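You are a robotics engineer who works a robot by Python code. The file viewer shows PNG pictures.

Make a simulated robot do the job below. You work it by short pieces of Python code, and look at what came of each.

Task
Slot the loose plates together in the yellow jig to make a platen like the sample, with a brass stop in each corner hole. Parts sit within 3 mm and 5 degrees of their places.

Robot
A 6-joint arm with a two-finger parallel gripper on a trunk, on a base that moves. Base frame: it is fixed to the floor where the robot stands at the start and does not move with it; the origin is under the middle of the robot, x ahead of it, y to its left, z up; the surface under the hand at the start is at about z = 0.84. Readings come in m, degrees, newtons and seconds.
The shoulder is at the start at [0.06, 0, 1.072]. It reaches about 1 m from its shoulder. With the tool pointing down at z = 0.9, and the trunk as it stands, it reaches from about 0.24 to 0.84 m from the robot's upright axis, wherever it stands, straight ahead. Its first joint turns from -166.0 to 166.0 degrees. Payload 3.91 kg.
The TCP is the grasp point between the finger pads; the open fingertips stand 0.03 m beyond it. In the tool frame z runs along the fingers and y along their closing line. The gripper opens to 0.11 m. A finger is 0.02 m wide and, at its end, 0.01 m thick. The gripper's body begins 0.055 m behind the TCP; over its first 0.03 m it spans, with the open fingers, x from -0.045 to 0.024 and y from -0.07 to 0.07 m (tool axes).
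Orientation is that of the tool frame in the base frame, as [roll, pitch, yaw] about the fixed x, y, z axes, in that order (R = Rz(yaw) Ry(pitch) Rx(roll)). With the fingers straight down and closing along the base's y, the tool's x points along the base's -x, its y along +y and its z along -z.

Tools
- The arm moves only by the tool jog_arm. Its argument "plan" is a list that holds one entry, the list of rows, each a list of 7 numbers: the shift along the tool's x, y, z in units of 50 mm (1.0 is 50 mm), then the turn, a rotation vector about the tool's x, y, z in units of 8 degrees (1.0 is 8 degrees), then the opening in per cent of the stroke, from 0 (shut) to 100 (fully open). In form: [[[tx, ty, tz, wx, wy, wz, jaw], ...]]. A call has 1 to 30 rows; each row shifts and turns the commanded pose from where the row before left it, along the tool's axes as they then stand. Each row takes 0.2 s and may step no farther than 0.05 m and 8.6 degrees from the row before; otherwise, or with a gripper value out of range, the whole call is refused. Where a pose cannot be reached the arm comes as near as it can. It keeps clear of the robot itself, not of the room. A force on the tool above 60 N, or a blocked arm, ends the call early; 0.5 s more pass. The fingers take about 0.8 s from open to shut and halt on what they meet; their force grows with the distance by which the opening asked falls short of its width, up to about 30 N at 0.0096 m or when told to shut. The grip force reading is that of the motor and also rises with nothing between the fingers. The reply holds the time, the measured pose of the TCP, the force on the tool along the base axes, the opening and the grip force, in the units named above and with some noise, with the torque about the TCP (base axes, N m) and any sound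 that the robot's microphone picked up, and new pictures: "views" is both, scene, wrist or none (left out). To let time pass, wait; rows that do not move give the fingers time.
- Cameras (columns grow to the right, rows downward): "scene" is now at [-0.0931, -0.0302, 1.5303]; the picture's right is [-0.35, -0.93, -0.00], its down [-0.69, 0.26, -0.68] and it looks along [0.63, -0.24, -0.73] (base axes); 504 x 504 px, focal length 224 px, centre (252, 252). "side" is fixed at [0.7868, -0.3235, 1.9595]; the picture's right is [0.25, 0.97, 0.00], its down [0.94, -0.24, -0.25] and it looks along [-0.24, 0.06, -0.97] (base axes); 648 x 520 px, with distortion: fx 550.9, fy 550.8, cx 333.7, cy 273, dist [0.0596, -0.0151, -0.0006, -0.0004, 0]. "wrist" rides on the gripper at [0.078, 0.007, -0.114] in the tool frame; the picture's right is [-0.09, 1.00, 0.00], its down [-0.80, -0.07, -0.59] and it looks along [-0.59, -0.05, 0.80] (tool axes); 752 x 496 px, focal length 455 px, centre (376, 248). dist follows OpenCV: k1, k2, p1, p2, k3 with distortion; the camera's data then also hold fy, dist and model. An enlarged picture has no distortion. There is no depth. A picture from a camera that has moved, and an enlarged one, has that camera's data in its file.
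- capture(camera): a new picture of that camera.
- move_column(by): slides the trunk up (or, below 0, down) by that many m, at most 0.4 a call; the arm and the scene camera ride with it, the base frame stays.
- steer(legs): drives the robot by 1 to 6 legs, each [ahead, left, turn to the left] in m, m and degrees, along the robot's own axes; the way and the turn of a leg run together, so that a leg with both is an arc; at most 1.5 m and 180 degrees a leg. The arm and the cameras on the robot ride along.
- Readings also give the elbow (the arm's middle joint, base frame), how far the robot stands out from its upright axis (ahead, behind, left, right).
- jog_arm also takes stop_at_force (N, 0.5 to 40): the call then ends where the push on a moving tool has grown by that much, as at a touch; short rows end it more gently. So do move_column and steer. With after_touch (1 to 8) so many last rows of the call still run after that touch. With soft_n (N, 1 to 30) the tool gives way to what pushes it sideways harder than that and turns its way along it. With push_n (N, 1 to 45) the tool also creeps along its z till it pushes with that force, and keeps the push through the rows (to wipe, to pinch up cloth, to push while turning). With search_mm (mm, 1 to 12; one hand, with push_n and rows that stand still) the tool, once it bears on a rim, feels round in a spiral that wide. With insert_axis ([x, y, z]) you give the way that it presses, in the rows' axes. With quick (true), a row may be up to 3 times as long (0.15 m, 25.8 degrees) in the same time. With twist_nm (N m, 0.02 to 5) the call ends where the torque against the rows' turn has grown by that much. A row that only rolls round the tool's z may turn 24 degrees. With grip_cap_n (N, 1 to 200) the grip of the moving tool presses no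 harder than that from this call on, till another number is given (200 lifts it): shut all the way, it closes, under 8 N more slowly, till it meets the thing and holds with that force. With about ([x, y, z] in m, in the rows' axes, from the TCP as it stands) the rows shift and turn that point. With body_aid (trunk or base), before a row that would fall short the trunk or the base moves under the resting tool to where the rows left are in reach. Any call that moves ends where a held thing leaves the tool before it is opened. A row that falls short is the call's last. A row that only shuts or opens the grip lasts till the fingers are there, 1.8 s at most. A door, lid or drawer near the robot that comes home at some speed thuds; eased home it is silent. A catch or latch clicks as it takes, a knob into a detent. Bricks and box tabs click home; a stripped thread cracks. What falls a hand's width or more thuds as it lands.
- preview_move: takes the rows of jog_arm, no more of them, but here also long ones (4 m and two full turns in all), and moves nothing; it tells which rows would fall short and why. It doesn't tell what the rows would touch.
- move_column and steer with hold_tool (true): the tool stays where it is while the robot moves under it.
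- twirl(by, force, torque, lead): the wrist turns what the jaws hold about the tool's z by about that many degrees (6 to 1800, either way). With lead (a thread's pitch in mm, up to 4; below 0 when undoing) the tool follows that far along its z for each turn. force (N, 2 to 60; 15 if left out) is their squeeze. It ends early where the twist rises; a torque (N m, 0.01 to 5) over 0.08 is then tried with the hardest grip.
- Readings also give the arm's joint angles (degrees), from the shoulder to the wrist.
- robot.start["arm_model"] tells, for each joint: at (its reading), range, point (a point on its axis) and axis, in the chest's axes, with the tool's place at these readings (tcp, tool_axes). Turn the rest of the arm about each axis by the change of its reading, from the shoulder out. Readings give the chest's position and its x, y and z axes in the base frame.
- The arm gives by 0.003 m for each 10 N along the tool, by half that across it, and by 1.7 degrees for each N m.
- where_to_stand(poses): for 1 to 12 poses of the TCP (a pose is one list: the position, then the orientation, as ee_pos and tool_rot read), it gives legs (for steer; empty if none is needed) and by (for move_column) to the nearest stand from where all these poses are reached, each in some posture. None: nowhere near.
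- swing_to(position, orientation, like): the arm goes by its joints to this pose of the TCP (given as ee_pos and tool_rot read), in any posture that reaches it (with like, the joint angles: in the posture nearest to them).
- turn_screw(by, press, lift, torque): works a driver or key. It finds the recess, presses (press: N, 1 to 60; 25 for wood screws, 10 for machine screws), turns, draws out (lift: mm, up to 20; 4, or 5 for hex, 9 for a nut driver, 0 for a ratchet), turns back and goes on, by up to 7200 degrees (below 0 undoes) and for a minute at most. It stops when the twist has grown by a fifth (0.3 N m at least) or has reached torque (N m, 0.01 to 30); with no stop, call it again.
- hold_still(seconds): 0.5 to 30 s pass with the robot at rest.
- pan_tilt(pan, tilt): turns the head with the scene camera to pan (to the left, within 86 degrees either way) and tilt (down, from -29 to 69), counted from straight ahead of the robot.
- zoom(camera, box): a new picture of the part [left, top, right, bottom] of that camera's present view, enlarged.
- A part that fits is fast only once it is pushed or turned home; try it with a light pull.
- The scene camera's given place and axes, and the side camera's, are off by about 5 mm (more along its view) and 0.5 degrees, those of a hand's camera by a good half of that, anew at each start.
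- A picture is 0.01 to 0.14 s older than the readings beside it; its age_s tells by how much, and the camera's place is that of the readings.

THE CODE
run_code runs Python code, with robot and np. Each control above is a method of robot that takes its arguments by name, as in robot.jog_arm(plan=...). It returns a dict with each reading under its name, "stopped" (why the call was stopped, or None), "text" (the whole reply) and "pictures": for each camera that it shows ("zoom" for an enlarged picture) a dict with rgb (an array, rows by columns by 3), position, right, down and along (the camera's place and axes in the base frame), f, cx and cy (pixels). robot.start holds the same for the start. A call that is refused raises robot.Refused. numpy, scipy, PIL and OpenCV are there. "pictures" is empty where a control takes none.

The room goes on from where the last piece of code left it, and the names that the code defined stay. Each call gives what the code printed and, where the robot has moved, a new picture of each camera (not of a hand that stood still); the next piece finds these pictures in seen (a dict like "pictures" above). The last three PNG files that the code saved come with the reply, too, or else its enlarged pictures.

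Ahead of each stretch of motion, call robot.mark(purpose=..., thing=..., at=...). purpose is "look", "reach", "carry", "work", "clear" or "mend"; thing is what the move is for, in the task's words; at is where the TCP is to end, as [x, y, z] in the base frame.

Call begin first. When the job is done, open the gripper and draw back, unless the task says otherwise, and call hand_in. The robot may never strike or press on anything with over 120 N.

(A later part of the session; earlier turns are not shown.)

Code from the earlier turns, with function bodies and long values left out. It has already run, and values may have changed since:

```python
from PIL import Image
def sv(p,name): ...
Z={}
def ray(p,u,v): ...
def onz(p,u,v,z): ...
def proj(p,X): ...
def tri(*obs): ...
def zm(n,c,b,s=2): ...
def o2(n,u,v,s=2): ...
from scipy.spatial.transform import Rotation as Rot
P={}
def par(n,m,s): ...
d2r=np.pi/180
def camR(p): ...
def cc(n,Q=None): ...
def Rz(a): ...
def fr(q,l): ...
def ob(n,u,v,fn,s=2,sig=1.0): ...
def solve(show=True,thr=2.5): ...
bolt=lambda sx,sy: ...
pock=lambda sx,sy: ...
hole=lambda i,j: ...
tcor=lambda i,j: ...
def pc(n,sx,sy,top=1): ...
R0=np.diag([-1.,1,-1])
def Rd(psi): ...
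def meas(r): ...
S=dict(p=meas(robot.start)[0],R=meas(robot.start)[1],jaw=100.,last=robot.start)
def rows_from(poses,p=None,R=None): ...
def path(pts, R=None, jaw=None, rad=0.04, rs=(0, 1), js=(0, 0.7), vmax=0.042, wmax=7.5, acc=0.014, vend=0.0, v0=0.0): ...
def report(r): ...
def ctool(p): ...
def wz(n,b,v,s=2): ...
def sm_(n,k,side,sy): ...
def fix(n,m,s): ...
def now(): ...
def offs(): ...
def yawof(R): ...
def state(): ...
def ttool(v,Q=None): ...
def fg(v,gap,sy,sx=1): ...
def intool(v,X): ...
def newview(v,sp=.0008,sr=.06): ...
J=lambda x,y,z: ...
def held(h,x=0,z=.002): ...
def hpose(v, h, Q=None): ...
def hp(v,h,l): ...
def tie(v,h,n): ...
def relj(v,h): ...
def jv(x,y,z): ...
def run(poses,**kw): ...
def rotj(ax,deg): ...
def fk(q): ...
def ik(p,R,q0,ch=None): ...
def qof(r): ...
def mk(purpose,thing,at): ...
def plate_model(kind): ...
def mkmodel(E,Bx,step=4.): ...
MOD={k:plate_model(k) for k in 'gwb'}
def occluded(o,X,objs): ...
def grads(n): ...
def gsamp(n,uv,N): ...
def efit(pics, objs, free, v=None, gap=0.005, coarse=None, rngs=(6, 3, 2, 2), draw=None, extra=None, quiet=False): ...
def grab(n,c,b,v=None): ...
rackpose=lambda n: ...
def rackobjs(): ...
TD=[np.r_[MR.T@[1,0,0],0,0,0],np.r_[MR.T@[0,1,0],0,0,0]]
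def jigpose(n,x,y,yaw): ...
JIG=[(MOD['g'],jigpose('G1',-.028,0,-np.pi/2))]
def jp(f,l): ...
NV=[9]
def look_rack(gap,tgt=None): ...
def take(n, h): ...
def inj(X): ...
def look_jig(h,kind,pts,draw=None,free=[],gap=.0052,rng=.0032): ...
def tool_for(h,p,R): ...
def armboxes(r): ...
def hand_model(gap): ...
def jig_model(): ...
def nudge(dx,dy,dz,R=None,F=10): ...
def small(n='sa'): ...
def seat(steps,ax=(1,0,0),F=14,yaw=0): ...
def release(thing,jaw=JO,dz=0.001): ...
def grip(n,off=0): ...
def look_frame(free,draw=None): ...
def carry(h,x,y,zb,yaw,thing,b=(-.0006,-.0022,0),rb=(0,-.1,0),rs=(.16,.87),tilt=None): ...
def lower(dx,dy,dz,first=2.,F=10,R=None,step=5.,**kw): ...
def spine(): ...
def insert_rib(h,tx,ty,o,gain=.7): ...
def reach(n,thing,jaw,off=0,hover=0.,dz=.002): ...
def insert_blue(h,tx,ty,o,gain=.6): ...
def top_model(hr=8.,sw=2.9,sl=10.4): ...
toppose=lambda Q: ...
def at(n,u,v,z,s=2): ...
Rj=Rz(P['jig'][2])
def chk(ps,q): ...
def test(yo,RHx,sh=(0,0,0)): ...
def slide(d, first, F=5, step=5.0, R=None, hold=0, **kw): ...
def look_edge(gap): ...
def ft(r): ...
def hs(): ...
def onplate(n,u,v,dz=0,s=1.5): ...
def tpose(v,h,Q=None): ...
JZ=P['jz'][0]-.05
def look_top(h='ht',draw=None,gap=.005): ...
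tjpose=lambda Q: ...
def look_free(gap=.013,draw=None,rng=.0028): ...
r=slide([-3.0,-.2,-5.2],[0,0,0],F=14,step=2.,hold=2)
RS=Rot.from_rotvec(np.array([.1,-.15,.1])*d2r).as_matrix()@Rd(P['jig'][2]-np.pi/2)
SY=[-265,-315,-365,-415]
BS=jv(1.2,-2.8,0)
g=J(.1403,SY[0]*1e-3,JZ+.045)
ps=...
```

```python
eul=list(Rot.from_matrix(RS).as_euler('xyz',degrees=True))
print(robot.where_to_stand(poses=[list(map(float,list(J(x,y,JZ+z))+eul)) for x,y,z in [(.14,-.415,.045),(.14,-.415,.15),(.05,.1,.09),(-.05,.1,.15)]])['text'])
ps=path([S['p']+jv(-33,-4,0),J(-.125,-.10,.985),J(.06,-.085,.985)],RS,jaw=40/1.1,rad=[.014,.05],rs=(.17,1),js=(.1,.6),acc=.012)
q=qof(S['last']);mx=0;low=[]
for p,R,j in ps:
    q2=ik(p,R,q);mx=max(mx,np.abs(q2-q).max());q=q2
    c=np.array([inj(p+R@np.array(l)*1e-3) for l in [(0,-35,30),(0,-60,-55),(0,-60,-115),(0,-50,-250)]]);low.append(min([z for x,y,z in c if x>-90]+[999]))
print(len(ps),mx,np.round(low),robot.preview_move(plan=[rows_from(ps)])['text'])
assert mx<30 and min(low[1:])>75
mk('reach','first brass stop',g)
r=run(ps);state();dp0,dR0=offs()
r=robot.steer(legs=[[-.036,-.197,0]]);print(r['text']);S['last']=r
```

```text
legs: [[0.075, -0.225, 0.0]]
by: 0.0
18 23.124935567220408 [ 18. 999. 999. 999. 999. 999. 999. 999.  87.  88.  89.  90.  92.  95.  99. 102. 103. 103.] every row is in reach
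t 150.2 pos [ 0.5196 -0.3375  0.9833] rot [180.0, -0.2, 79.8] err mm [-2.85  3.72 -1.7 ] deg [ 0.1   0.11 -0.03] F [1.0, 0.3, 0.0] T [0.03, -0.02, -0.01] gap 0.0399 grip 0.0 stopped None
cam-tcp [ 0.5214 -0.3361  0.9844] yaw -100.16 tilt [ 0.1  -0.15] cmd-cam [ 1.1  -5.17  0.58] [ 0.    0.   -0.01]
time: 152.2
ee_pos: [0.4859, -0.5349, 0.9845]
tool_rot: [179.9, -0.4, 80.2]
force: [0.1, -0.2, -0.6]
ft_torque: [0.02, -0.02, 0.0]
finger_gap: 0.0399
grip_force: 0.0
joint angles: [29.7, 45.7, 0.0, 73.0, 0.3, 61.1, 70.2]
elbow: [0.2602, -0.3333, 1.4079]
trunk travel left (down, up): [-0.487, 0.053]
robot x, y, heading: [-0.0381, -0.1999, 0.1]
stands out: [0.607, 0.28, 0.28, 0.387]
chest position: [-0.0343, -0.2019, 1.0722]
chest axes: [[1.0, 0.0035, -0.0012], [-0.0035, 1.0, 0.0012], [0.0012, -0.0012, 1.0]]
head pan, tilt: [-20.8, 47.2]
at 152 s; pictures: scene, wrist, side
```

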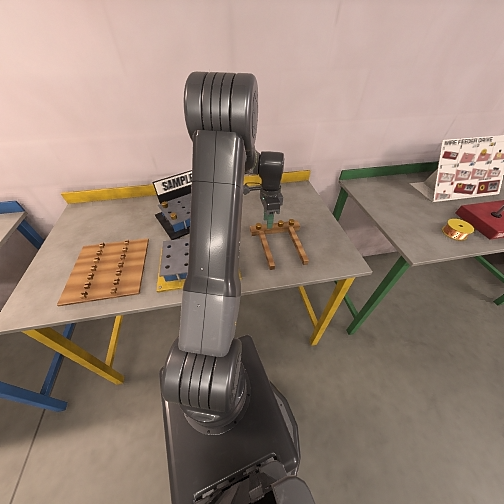

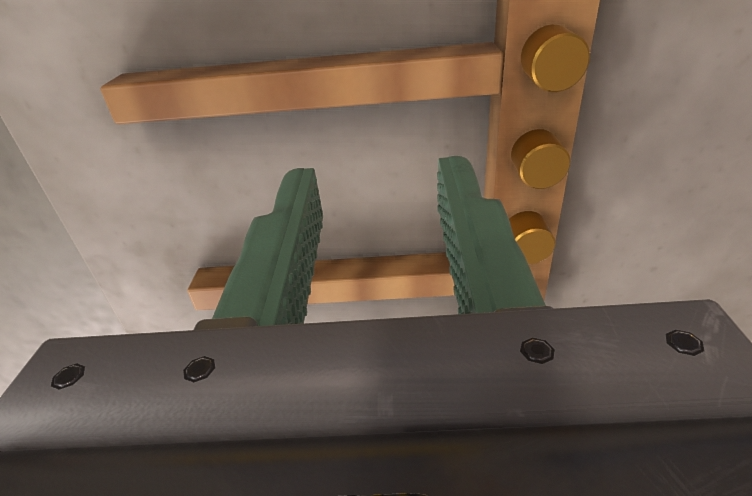

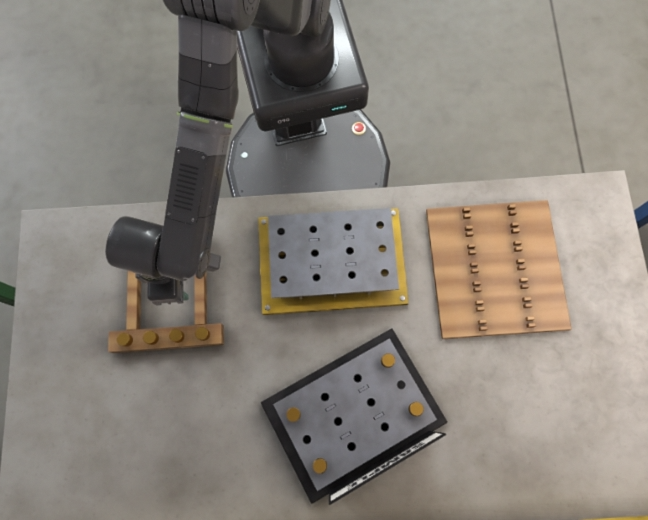

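```python
_occ=occluded
def occluded(o,X,objs):
    occ=_occ(o,X,objs)
    for m,(p,R) in objs:
        for rr,z0,z1 in m.get('C',[]):
            a=(o-p)@R;d=(X-p)@R-a;A=(d[:,:2]**2).sum(1);Bq=d[:,:2]@a[:2];Cq=a[:2]@a[:2]-(rr*1e-3-1e-4)**2;D=Bq**2-A*Cq;sq=np.sqrt(np.maximum(D,0))
            ta=((z0+.1)*1e-3-a[2])/d[:,2];tb=((z1-.1)*1e-3-a[2])/d[:,2]
            tn=np.maximum((-Bq-sq)/A,np.minimum(ta,tb));tf=np.minimum((-Bq+sq)/A,np.maximum(ta,tb));occ|=(D>0)&(tn<tf)&(tn<1)
    return occ
HR=12.5;HC=.8;HH=20.
def stop_model(pose,cams):
    X=[];T=[];p,R=pose
    for rr,z in [(HR-HC,0),(HR,-HC),(HR,-HH)]:
        for a in np.arange(36)/36*2*np.pi: X.append([rr*np.cos(a),rr*np.sin(a),z]);T.append([-np.sin(a),np.cos(a),0])
    for c in cams:
        o=R.T@(cc(c)['position']-p)*1e3;a0=np.arctan2(o[1],o[0]);da=np.arccos(HR/np.hypot(o[0],o[1]))
        for a in (a0-da,a0+da):
            for z in np.linspace(-2,-HH+1,10): X.append([HR*np.cos(a),HR*np.sin(a),z]);T.append([0,0,1])
    return dict(X=np.array(X)*1e-3,T=np.array(T,float),B=np.zeros((0,2,3)),C=[(HR,-HH,-HC),(HR-HC,-HH,0)])
par('stz',[.0318],.001)
for i in range(4): par('st%d'%i,[.1403,SY[i]*1e-3],.0005)
stpose=lambda i:(lambda Q:(fr(Q['jig'],[*Q['st%d'%i],JZ+Q['stz'][0]]),Rj))
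LEFT=[0,1,2,3]
def stobjs(cams): return [(stop_model(stpose(i)(P),cams),stpose(i)) for i in LEFT]
v='v%d'%NV[0];NV[0]+=1;newview(v,.003,.2)
grab('wa','wrist',[420,10,680,270],v);grab('sa','side',[105,300,225,380])
efit(['sa','t2'],stobjs(['sa','t2']),['stz','st0','st1','st2','st3'],rngs=(3,2,2))
efit(['wa'],stobjs(['wa']),[v],v,.04,coarse=(v,TD,.006),rngs=(5,3,2,2),draw=['wa'])
print(inj(ttool(v)[0]),inj(now()[0]),inj(meas(r)[0]));state()
S['p']=ttool(v)[0].copy();S['R']=Rz(yawof(now()[1])-yawof(RS))@RS;RS=Rot.from_rotvec(np.array([.1,-.15,.0])*d2r).as_matrix()@Rd(P['jig'][2]-np.pi/2)
P['tj'][2:5]=0;fix('tj',P['tj'],[.003,.003,.0001,.03*d2r,.03*d2r,1*d2r])
grab('sa','side',[250,200,410,318]);efit(['sa'],JIG+[(MOD['t'],tjpose)],['tj'],rngs=(4,3,2,2))
```

```text
sa 434/485 med 0.47 px; t2 449/470 med 0.26 px
   stz [32.74] +- [0.09]
   st0 [ 140.14 -265.17] +- [0.08 0.08]
   st1 [ 140.15 -315.2 ] +- [0.08 0.08]
   st2 [ 140.07 -365.18] +- [0.08 0.08]
   st3 [ 140.08 -415.25] +- [0.07 0.09]
wa 272/280 med 0.50 px
   v66 [-0.9   0.91  0.82  2.3   2.56 -2.92] +- [0.64 0.63 0.31 2.28 2.4  1.96]
[  58.1182 -282.2301  134.2504] [  58.7562 -281.3202  134.557 ] [  58.5461 -282.0896  133.0486]
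cam-tcp [ 0.4862 -0.5342  0.986 ] yaw -99.91 tilt [0.23 0.02] cmd-cam [ 36.21 192.96  -1.01] [-0.13 -0.17 -0.25]
sa 458/479 med 0.50 px
   tj [-0.24  0.94  0.03  0.    0.09 -2.17] +- [0.07 0.07 0.1  0.52 0.52 0.79]
at 152 s; pictures: fit_wa.png
```

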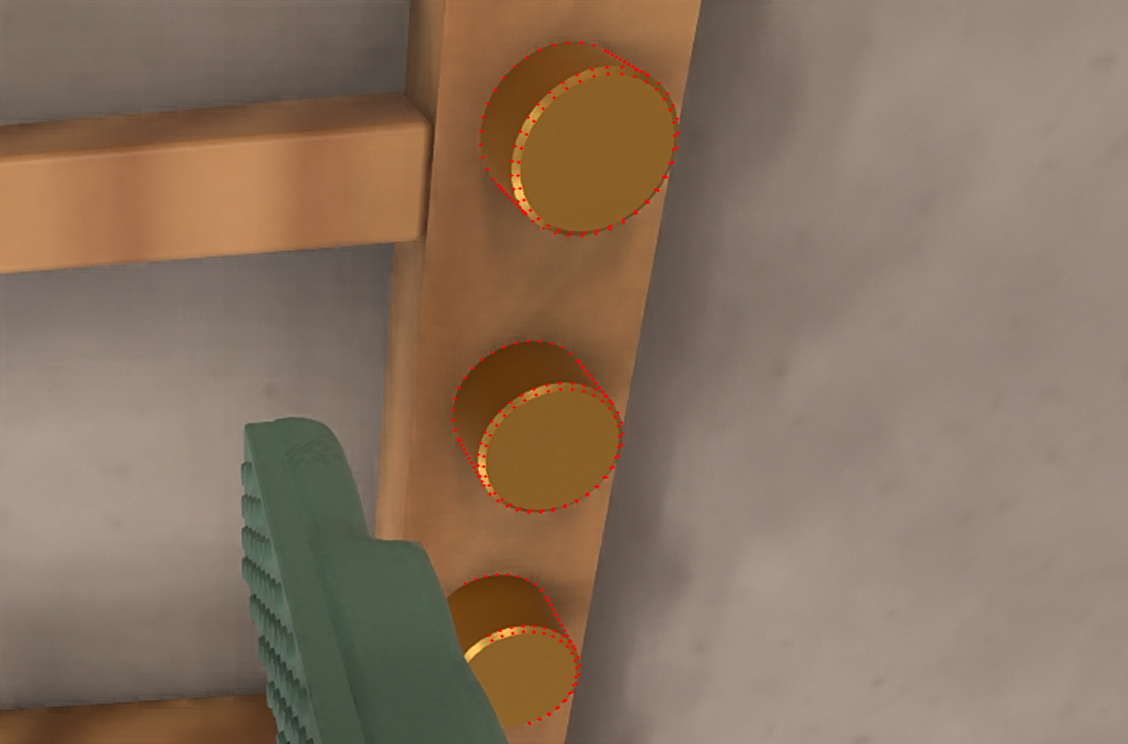

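```python
HC=1.0
def look_stop(i,gap=.04,draw=None):
    v='v%d'%NV[0];NV[0]+=1;newview(v,.0012,.1)
    grab('wa','wrist',[230,60,530,320],v)
    efit(['wa'],stobjs(['wa']),[v],v,gap,coarse=(v,TD,.0036),rngs=(5,3,2,2),draw=draw)
    e=intool(v,stpose(i)(P)[0]);print('stop in tool',np.round(e*1e3,2),'cmd-true jig',np.round(Rj.T@(S['p']-ttool(v)[0])*1e3,2),'tilt',np.round(Rj.T@Rot.from_matrix(ttool(v)[1]@Rd(P['jig'][2]-np.pi/2).T).as_rotvec()/d2r,2));return v,e
def grip_stop(i):
    v,e=look_stop(i);assert np.hypot(*e[:2])<.005
    c=np.hypot(*e[:2])>.0007;q=S['p']+S['R']@np.array([e[0],e[1],0])*c
    return run(([(q,S['R'],S['jaw'])] if c else [])+[(q,S['R'],0)])
g=stpose(0)(P)[0]+[0,0,.0148]
r=run(path([g+[0,0,.07],g],RS,rad=.03,acc=.01))
r=grip_stop(0);ft(r)
v,e=look_stop(0,.025,draw=['wa'])
```

```text
t 154.4 pos [ 0.5704 -0.5329  0.8945] rot [-180.0, -0.3, 79.5] err mm [ 1.2  -0.11 -4.49] deg [ 0.2   0.1  -0.23] F [-0.5, 0.4, -0.7] T [-0.02, 0.0, -0.01] gap 0.0399 grip 0.1 stopped None
wa 119/125 med 0.25 px
   v67 [-1.24  1.1  -1.12 -0.12 -0.44 -0.31] +- [0.23 0.22 0.27 1.39 1.49 1.56]
stop in tool [-0.99 -0.95 11.24] cmd-true jig [-0.97 -0.94  3.56] tilt [ 0.24  0.09 -0.12]
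t 155.1 pos [ 0.5695 -0.5338  0.898 ] rot [-179.8, -0.5, 79.6] err mm [ 1.41 -0.21 -0.99] deg [ 0.43  0.26 -0.13] F [-0.3, 1.3, 2.0] T [0.02, -0.03, 0.04] gap 0.0241 grip 29.8 stopped None
F jig [-0.53  1.23  2.  ] T jig [ 0.03 -0.03  0.04]
wa 109/112 med 0.26 px
   v68 [-0.32 -0.18 -0.91 -0.07 -0.21  0.81] +- [0.24 0.23 0.29 1.47 1.57 1.65]
stop in tool [ 0.06 -0.09 12.96] cmd-true jig [-1.06 -0.86  1.84] tilt [ 0.29  0.12 -0.06]
at 155 s; pictures: scene, wrist, side, fit_wa.png
```

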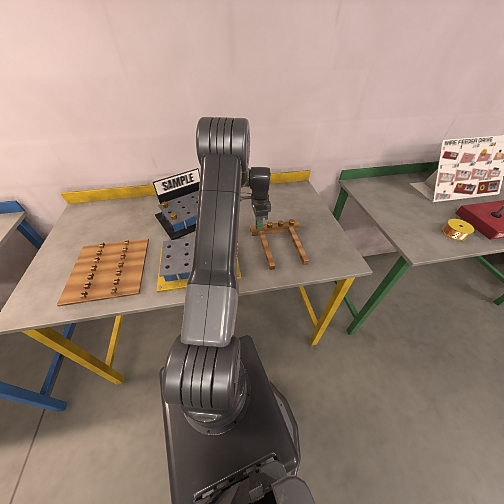

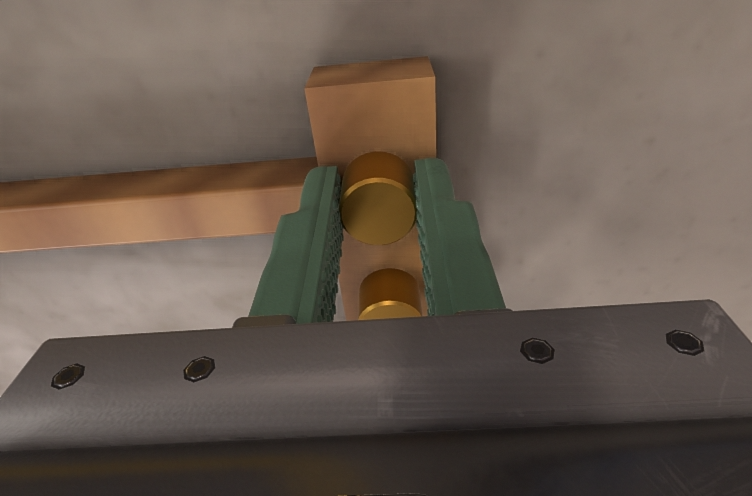

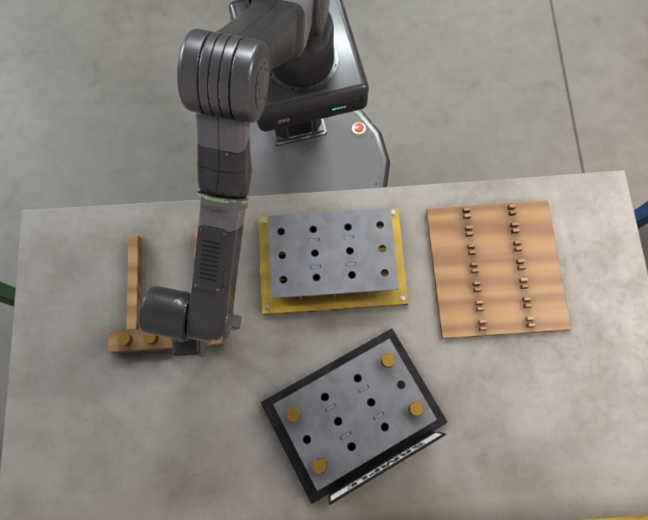

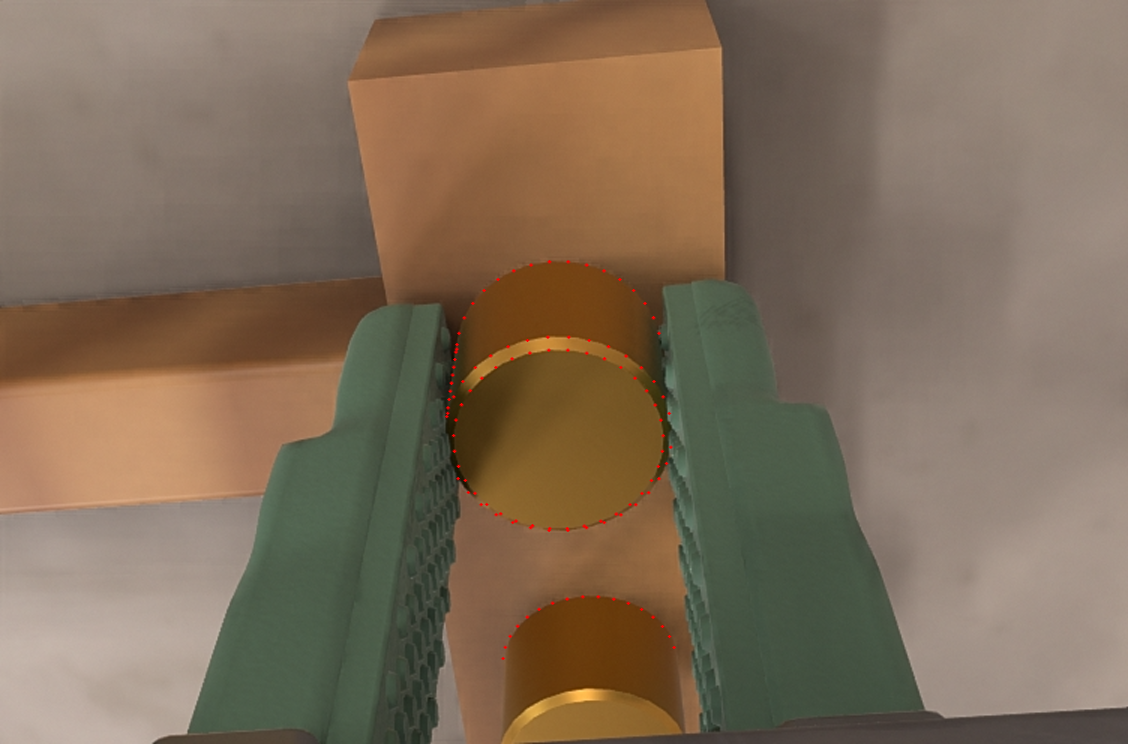

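```python
BS=jv(-1,-.9,2.2)
def holepos(x,y):
    p,R=tjpose(P);return p+R@np.array([x,y,0])*1e-3
def hstop(v): 
    def f(Q):
        p,R=ttool(v,Q);return p+R@Q['hs'][:3],R@Rot.from_rotvec([0,Q['hs'][3],0]).as_matrix()@R0
    return f
def carry_stop(i,e,v,hx,hy,gapz,thing):
    LEFT.remove(i)
    pitch=Rot.from_matrix(ttool(v)[1].T@Rd(P['jig'][2]-np.pi/2)).as_rotvec()[1]
    par('hs',[e[0],0,e[2],pitch],[.0003,.0001,.0003,.7*d2r])
    h=holepos(hx,hy);tp=h+[0,0,.02+gapz]-RS@np.array([e[0],0,e[2]]);mk('carry',thing,tp-[0,0,gapz]);tp=tp+BS
    return run(path([np.r_[S['p'][:2],JZ+.145],np.r_[tp[:2],JZ+.145],tp],RS,rad=[.05,.03],acc=.009))
def look_hole(hx,hy,draw=None):
    v='v%d'%NV[0];NV[0]+=1;newview(v,.0012,.1)
    grab('wa','wrist',[100,0,650,340],v);grab('wb','wrist',[270,90,490,260],v)
    hm=stop_model(hstop(v)(P),['wa']);hm['C']=hm['C']+[(8,-20-PL,-19)]
    objs=[(MOD['t'],tjpose),(hm,hstop(v))]+[(dict(X=np.zeros((0,3)),T=np.zeros((0,3)),B=np.zeros((0,2,3)),C=[(13.5,0,21)]),(lambda Q,q=holepos(*d):(q,Rj))) for d in DONE]
    efit(['wa','wb'],objs,[v,'hs'],v,.025,coarse=(v,TD,.0036),rngs=(6,4,3,2,2),draw=draw)
    p,R=hstop(v)(P);tip=Rj.T@(p+R@[0,0,-.02-PL*1e-3]-holepos(hx,hy))*1e3
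    print('tip-hole',np.round(tip,2),'axis',np.round(Rj.T@R[:,2]/d2r,2)[:2],'cmd-true jig',np.round(Rj.T@(S['p']-ttool(v)[0])*1e3,2));return v,tip
PL=20.;DONE=[]
r=carry_stop(0,e,v,50,100,.031,'first brass stop');ft(r)
v,tip=look_hole(50,100,draw=['wb'])
c=proj(seen['scene'],hstop(v)(P)[0])[0];zm('ca','scene',[int(c[0]-42),int(c[1]-35),int(c[0]+42),int(c[1]+49)],1.5)
```

```text
t 159.3 pos [ 0.5434 -0.1581  0.9721] rot [-179.9, -0.4, 79.6] err mm [-1.12 -0.73 -0.54] deg [ 0.31  0.18 -0.13] F [-0.1, 0.2, -0.3] T [-0.04, 0.01, -0.01] gap 0.0241 grip 29.7 stopped None
F jig [-0.13  0.18 -0.3 ] T jig [-0.04  0.   -0.01]
wa 259/260 med 0.25 px; wb 110/122 med 0.26 px
   v69 [-1.2   0.5   0.64 -0.54 -0.2  -0.94] +- [0.27 0.3  0.16 1.42 1.27 0.85]
   hs [-0.01 -0.03 13.06 -2.81] +- [0.09 0.03 0.15 2.92]
tip-hole [-2.35 -0.82 12.86] axis [0.11 0.02] cmd-true jig [ 1.19 -0.16  0.24]
at 159 s; pictures: scene, wrist, side, fit_wb.png, ca.png
```

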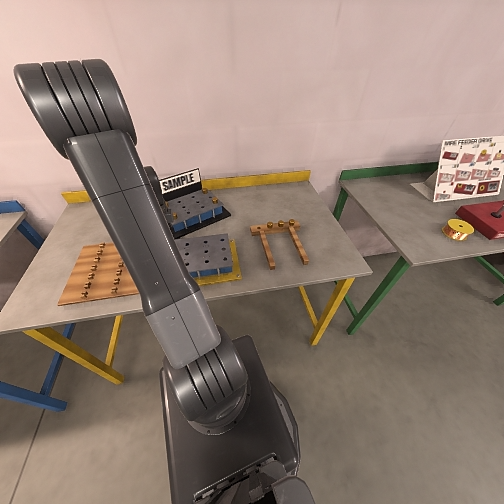

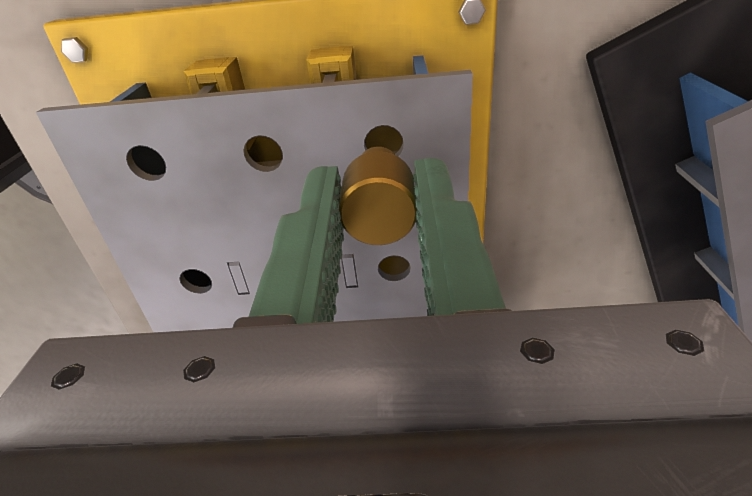

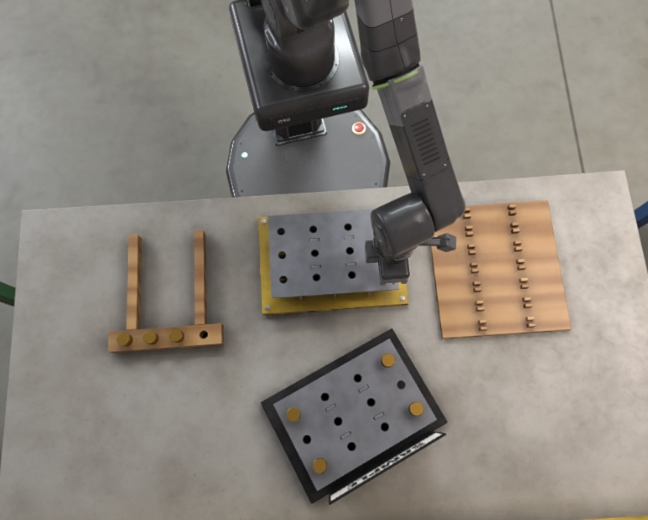

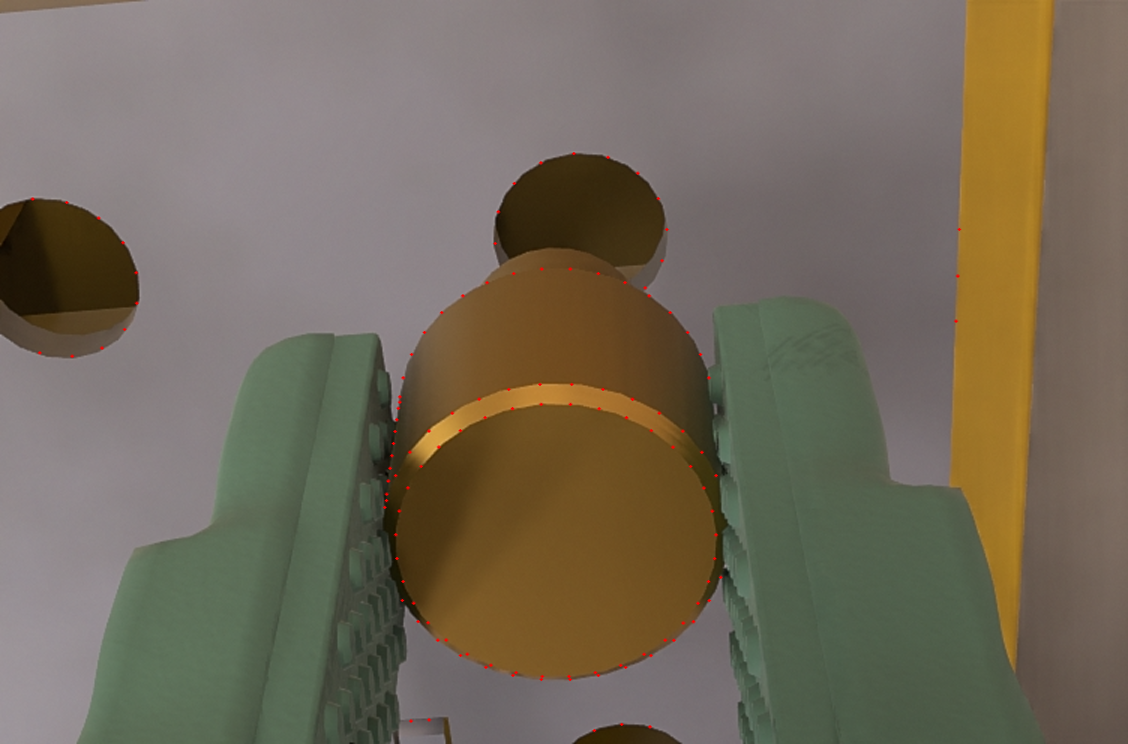

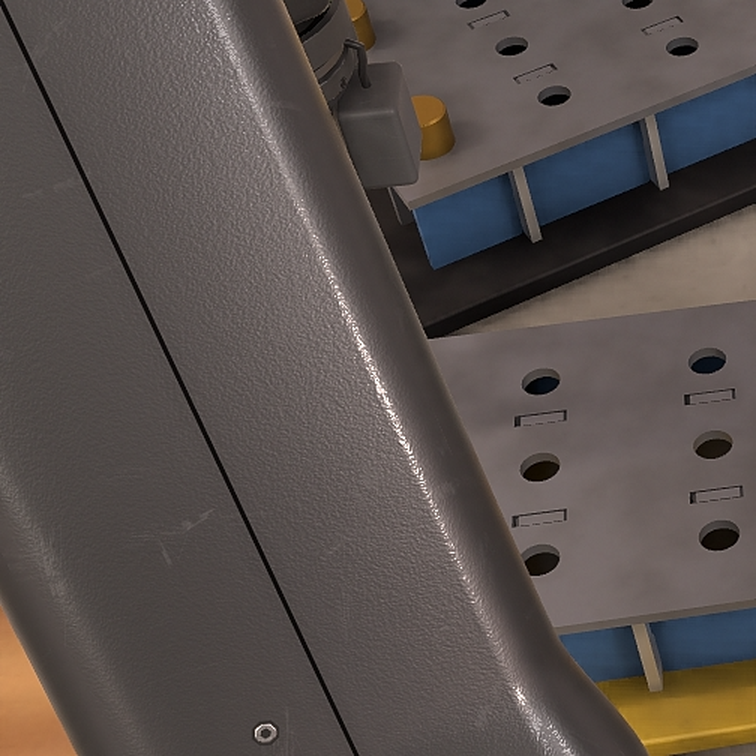

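```python
p,R=hstop(v)(P);o_,d=ray(cc('wb'),(555+.5)/1.5-.5,(248+.5)/1.5-.5);o_=R.T@(o_-p);d=R.T@d;X=(o_+d*(-.0077-o_[0])/d[0])*1e3;print('pin end',X)
PL=float(-X[2]-20+1.5);print(PL)
def insert_stop(hx,hy,g1=.6):
    v,tip=look_hole(hx,hy)
    r=lower(-g1*tip[0],-g1*tip[1],tip[2]-3.5,first=2,F=6)
    v,tip=look_hole(hx,hy)
    if r['stopped']: return r,tip
    r=lower(-.9*tip[0],-.9*tip[1],tip[2]+PL+1.2,first=max(.2,min(1.5,tip[2]-2)),F=9,step=4,hold=2)
    v,tip=look_hole(hx,hy);return r,tip
r,tip=insert_stop(50,100);ft(r);small('wa')
```

```text
pin end [ -7.7      0.6204 -34.7157]
16.215702320691584
wa 257/260 med 0.26 px; wb 109/122 med 0.25 px
   v70 [-1.2   0.51  0.63 -0.54 -0.2  -0.96] +- [0.27 0.3  0.17 1.42 1.28 0.86]
   hs [-0.01 -0.02 13.07 -2.73] +- [0.09 0.03 0.15 2.92]
tip-hole [-2.34 -0.82 16.66] axis [0.11 0.02] cmd-true jig [ 1.19 -0.16  0.22]
t 160.5 pos [ 0.5456 -0.1565  0.9588] rot [-179.9, -0.4, 79.6] err mm [-0.39  0.64 -0.68] deg [ 0.31  0.18 -0.13] F [0.5, -0.5, -2.4] T [-0.01, 0.01, -0.01] gap 0.0241 grip 29.7 stopped None
wa 214/218 med 0.27 px; wb 123/133 med 0.25 px
   v71 [ 0.68  1.78  0.07 -1.1   0.38 -1.08] +- [0.28 0.29 0.2  1.53 1.41 0.89]
   hs [-0.01 -0.02 13.08 -2.9 ] +- [0.09 0.03 0.15 2.98]
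tip-hole [-0.1   0.6   2.95] axis [0.12 0.03] cmd-true jig [ 0.35 -1.11  0.76]
t 162.3 pos [ 0.5455 -0.1572  0.9395] rot [-180.0, -0.4, 79.6] err mm [-0.48  0.49  0.38] deg [ 0.29  0.08 -0.13] F [0.1, 0.0, 0.5] T [0.04, -0.03, -0.02] gap 0.0241 grip 30.0 stopped None
  > mean force: [0.2, 0.31, 0.03]
wa 146/148 med 0.25 px; wb 103/107 med 0.26 px
   v72 [-1.6   0.77  0.8  -0.44 -0.45  0.28] +- [0.29 0.27 0.22 1.67 1.59 0.96]
   hs [ 0.04 -0.02 12.99 -0.06] +- [0.11 0.03 0.18 4.9 ]
tip-hole [ -0.1   -0.15 -16.56] axis [ 0.12 -0.21] cmd-true jig [ 0.43 -0.67 -0.01]
F jig [0.14 0.34 0.03] T jig [ 0.04 -0.02 -0.02]
at 162 s; pictures: scene, wrist, side, view.png
```

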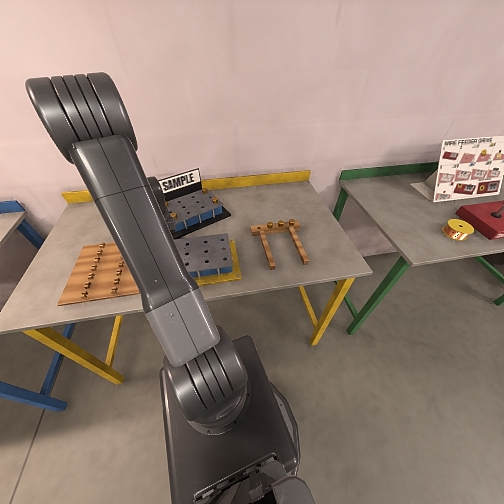

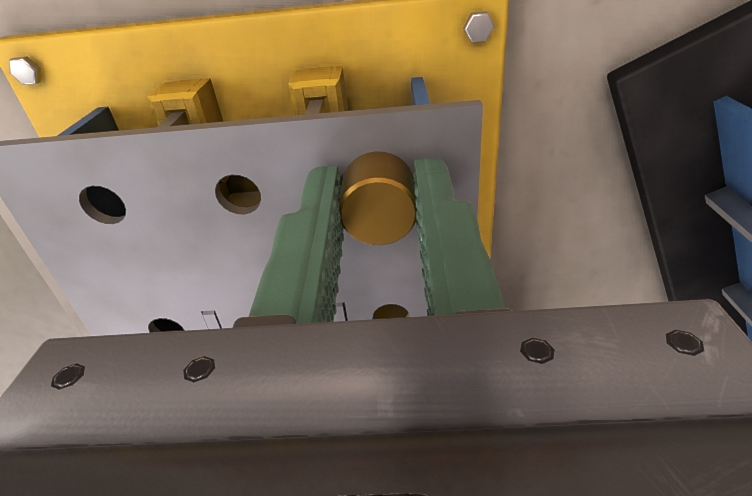

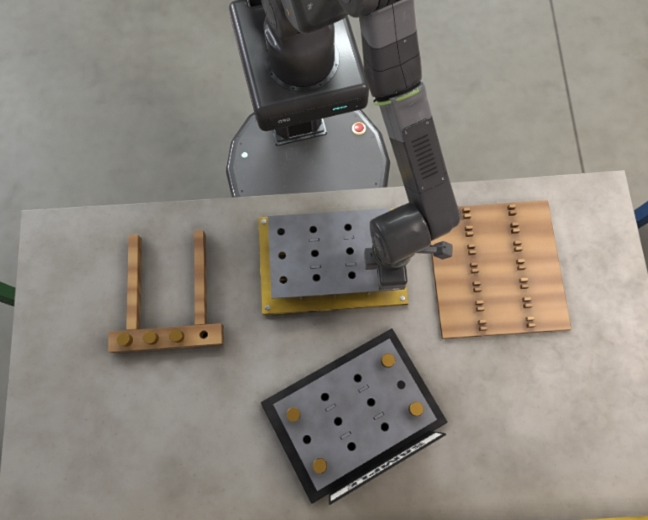

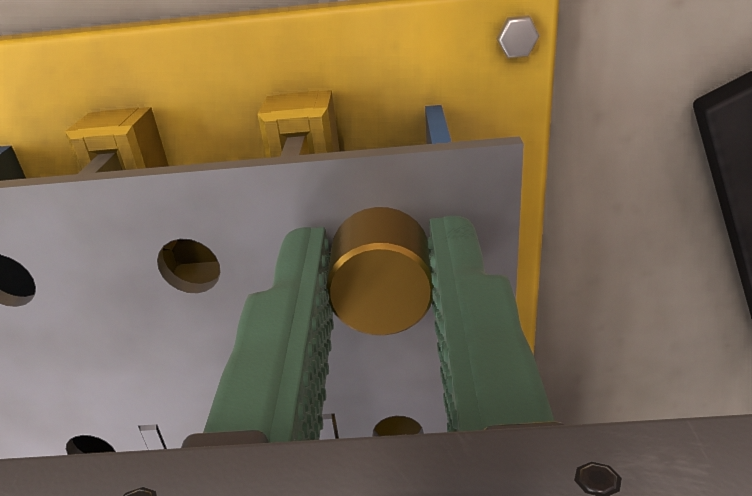

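```python
BS=jv(.4,-.8,.6)
def next_stop(prev,prevhole,i,hx,hy,thing):
    release(prev,40/1.1,.0005);DONE.append(prevhole)
    g=stpose(i)(P)[0]+[0,0,.0148];mk('reach',thing,g);g=g+jv(-.6,-.9,2.2)
    ps=path([np.r_[S['p'][:2],JZ+.135],np.r_[g[:2],JZ+.135],g],RS,rad=[.025,.05],acc=.01)
    t=robot.preview_move(plan=[rows_from(ps)])['text'];assert t.startswith('every'),t
    r=run(ps);assert not r['stopped']
    r=grip_stop(i);assert .022<r['finger_gap']<.026
    v,e=look_stop(i,.025)
    r=carry_stop(i,e,v,hx,hy,.028,thing);assert not r['stopped'] and .022<r['finger_gap']<.026
    r,tip=insert_stop(hx,hy,.5);ft(r);small('wa');return r,tip
r,tip=next_stop('first brass stop',(50,100),1,-50,100,'second brass stop')
```

```text
t 163.3 pos [ 0.545  -0.1574  0.9398] rot [179.6, -0.3, 79.6] err mm [-0.98  0.29  0.18] deg [ 0.12 -0.3  -0.14] F [0.0, -0.3, 0.7] T [0.0, -0.01, -0.03] gap 0.0401 grip 0.0 stopped None
t 167.9 pos [ 0.5591 -0.5806  0.9008] rot [179.6, -0.4, 79.6] err mm [-0.44  2.2  -0.39] deg [ 0.22 -0.32 -0.14] F [-0.6, -0.7, -0.5] T [-0.01, -0.01, -0.01] gap 0.0401 grip 0.1 stopped None
wa 124/130 med 0.25 px
   v73 [ 0.36 -0.03  0.12  0.62  0.05 -0.14] +- [0.24 0.23 0.29 1.43 1.51 1.59]
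stop in tool [-1.37  1.38 16.72] cmd-true jig [ 0.85 -2.2   0.28] tilt [ 0.25 -0.26 -0.12]
t 168.8 pos [ 0.5605 -0.5842  0.8994] rot [179.7, -0.3, 79.6] err mm [-0.16  0.2  -1.79] deg [ 0.14 -0.2  -0.14] F [0.6, -0.4, 0.0] T [-0.02, 0.02, 0.0] gap 0.0243 grip 29.8 stopped None
wa 111/119 med 0.26 px
   v74 [-1.55  0.71 -0.11  0.14  0.57 -0.31] +- [0.24 0.24 0.31 1.52 1.59 1.66]
stop in tool [ 1.06 -0.04 16.37] cmd-true jig [ 0.82 -1.14  0.63] tilt [ 0.22 -0.29 -0.05]
t 173.4 pos [ 0.4466 -0.1417  0.9725] rot [179.7, -0.3, 79.6] err mm [-0.77 -1.22  1.04] deg [ 0.14 -0.2  -0.14] F [0.1, 0.5, -1.6] T [0.03, 0.01, 0.0] gap 0.0243 grip 30.1 stopped None
wa 223/225 med 0.25 px; wb 113/121 med 0.27 px
   v75 [-3.45  0.42 -1.34 -0.52 -0.22 -0.54] +- [0.3  0.31 0.19 1.5  1.39 0.91]
   hs [ 1.08 -0.   16.36 -0.66] +- [0.09 0.03 0.15 3.2 ]
tip-hole [-0.21 -1.5  13.45] axis [-0.18 -0.1 ] cmd-true jig [ 0.74  0.79 -1.05]
t 174.5 pos [ 0.4464 -0.1401  0.962 ] rot [179.7, -0.3, 79.6] err mm [-1.21 -0.34  0.49] deg [ 0.14 -0.2  -0.14] F [-1.0, 0.3, -1.5] T [0.01, 0.0, 0.04] gap 0.0243 grip 29.9 stopped None
wa 201/203 med 0.25 px; wb 99/107 med 0.28 px
   v76 [-2.06  1.04 -0.74 -0.69 -0.29  0.01] +- [0.29 0.32 0.26 1.6  1.46 1.  ]
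   hs [ 1.11  0.   16.33 -0.13] +- [0.09 0.03 0.16 3.46]
tip-hole [-0.27 -0.29  3.36] axis [-0.24 -0.19] cmd-true jig [ 0.97  0.43 -0.88]
t 176.3 pos [ 0.4466 -0.1403  0.9432] rot [179.6, -0.2, 79.6] err mm [-1.29 -0.75  2.47] deg [ 0.03 -0.28 -0.14] F [0.4, -1.6, 3.8] T [-0.02, -0.02, 0.0] gap 0.0243 grip 29.6 stopped None
  > mean force: [0.0, -1.97, 3.94]
wa 137/139 med 0.25 px; wb 105/109 med 0.25 px
   v77 [ 0.01  0.81  0.33 -0.49  0.15 -0.63] +- [0.3  0.3  0.39 1.67 1.63 0.98]
   hs [ 1.1   0.01 16.32  0.07] +- [0.11 0.03 0.18 4.98]
tip-hole [  0.39   0.31 -16.6 ] axis [-0.28 -0.12] cmd-true jig [ 0.6   0.01 -1.69]
F jig [ 0.35 -1.94  3.94] T jig [-0.02 -0.02  0.  ]
at 176 s; pictures: scene, wrist, side, view.png
```

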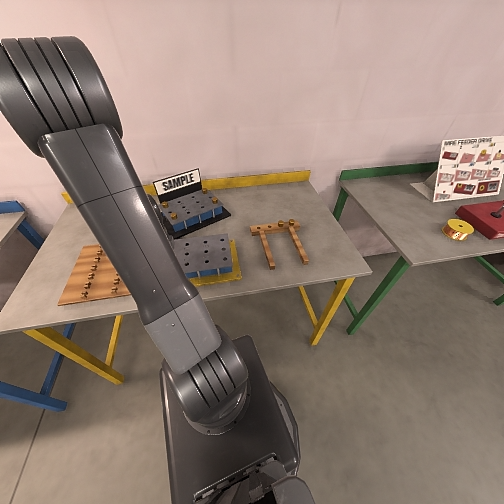

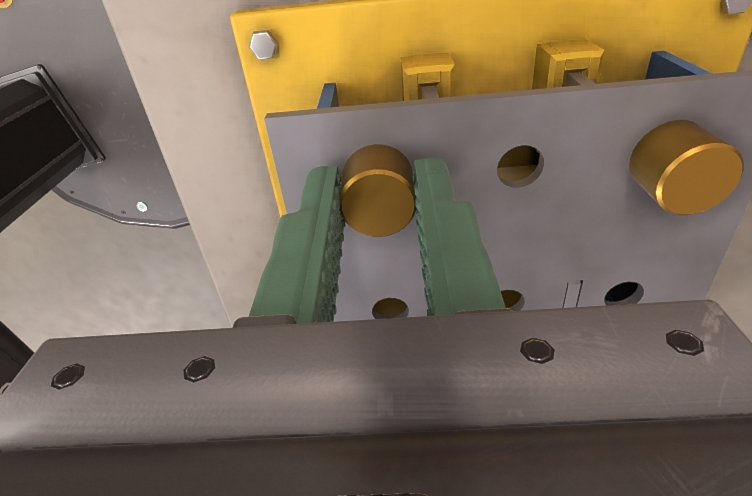

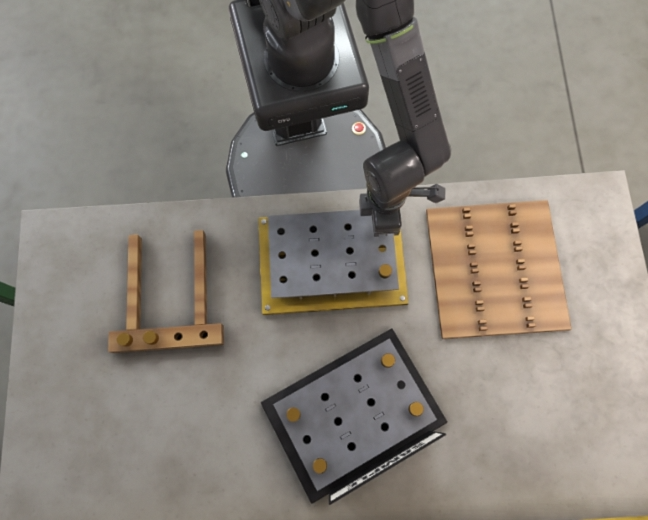

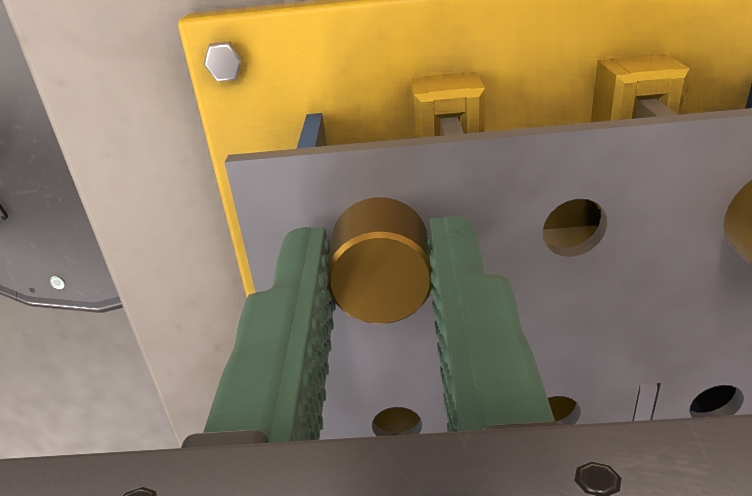

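```python
BS=jv(.6,-.6,0)
r,tip=next_stop('second brass stop',(-50,100),2,-50,-100,'third brass stop')
```

```text
t 178.2 pos [ 0.4486 -0.1401  0.9411] rot [179.7, 0.0, 79.6] err mm [ 0.71 -0.55 -0.13] deg [-0.15 -0.15 -0.14] F [-1.1, -0.6, -0.1] T [0.0, 0.01, 0.01] gap 0.0402 grip 0.0 stopped None
t 183.0 pos [ 0.5509 -0.6317  0.8992] rot [179.7, -0.1, 79.6] err mm [ 0.34  0.27 -1.99] deg [-0.06 -0.16 -0.14] F [-1.1, -0.5, 0.7] T [-0.01, -0.03, -0.01] gap 0.0402 grip 0.1 stopped None
wa 126/131 med 0.27 px
   v78 [-1.23  0.97  0.14 -0.38 -0.32  0.03] +- [0.23 0.23 0.29 1.42 1.44 1.54]
stop in tool [ 0.22  0.12 16.15] cmd-true jig [-0.43 -0.66  0.85] tilt [ 0.07 -0.19 -0.14]
t 183.7 pos [ 0.5514 -0.6315  0.8989] rot [179.8, -0.1, 79.6] err mm [ 0.84  0.47 -2.29] deg [-0.04 -0.06 -0.14] F [-0.5, -0.2, -0.6] T [0.0, 0.02, 0.0] gap 0.0239 grip 29.6 stopped None
  > mean force: [0.03, 0.24, -0.09]
wa 109/115 med 0.26 px
   v79 [-2.4   0.48 -0.25  0.02  0.15 -0.38] +- [0.24 0.24 0.31 1.49 1.6  1.67]
stop in tool [ 0.17 -0.05 15.37] cmd-true jig [-0.63 -0.69  1.63] tilt [ 0.16 -0.11 -0.07]
t 187.6 pos [ 0.4126 -0.3376  0.9684] rot [179.8, -0.1, 79.6] err mm [ 0.91 -1.44 -1.45] deg [-0.04 -0.06 -0.14] F [-0.7, 0.2, -1.3] T [0.0, -0.01, -0.01] gap 0.0239 grip 30.2 stopped None
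wa 157/158 med 0.25 px; wb 113/120 med 0.27 px
   v80 [-2.22  1.79 -0.67 -0.59 -0.8   0.06] +- [0.31 0.31 0.23 1.64 1.61 1.08]
   hs [ 0.14 -0.02 15.44  0.49] +- [0.09 0.03 0.15 3.23]
tip-hole [ 1.28 -1.18 11.82] axis [-0.12 -0.11] cmd-true jig [-0.62  0.6  -0.11]
t 188.7 pos [ 0.4103 -0.3356  0.9606] rot [179.8, -0.1, 79.6] err mm [-0.87 -0.13 -0.93] deg [-0.04 -0.06 -0.14] F [0.0, -0.4, -0.1] T [0.0, -0.02, 0.03] gap 0.0239 grip 30.3 stopped None
wa 147/148 med 0.26 px; wb 105/113 med 0.26 px
   v81 [-1.26  0.66 -0.2  -0.21 -0.06 -0.81] +- [0.3  0.3  0.21 1.65 1.6  1.2 ]
   hs [ 0.13 -0.02 15.44  1.17] +- [0.09 0.03 0.15 3.14]
tip-hole [-1.2   0.23  1.86] axis [-0.12 -0.16] cmd-true jig [ 1.21 -0.18  1.53]
t 190.5 pos [ 0.4126 -0.3366  0.9419] rot [179.8, -0.1, 79.6] err mm [ 0.41 -0.74 -0.36] deg [-0.04 -0.06 -0.14] F [1.1, -0.2, -1.5] T [0.03, -0.02, 0.02] gap 0.0239 grip 29.9 stopped None
  > mean force: [0.34, 0.12, -0.66]
wa 120/120 med 0.27 px; wb 86/92 med 0.28 px
   v82 [-1.7  -0.34 -0.19  0.04 -0.64  0.21] +- [0.28 0.28 0.22 1.64 1.64 1.22]
   hs [ 0.18 -0.   15.38  2.51] +- [0.11 0.03 0.19 5.12]
tip-hole [  0.    -0.32 -16.34] axis [-0.06 -0.29] cmd-true jig [1.05 0.3  0.52]
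F jig [ 0.31  0.18 -0.66] T jig [ 0.03 -0.01  0.02]
at 191 s; pictures: scene, wrist, side, view.png
```

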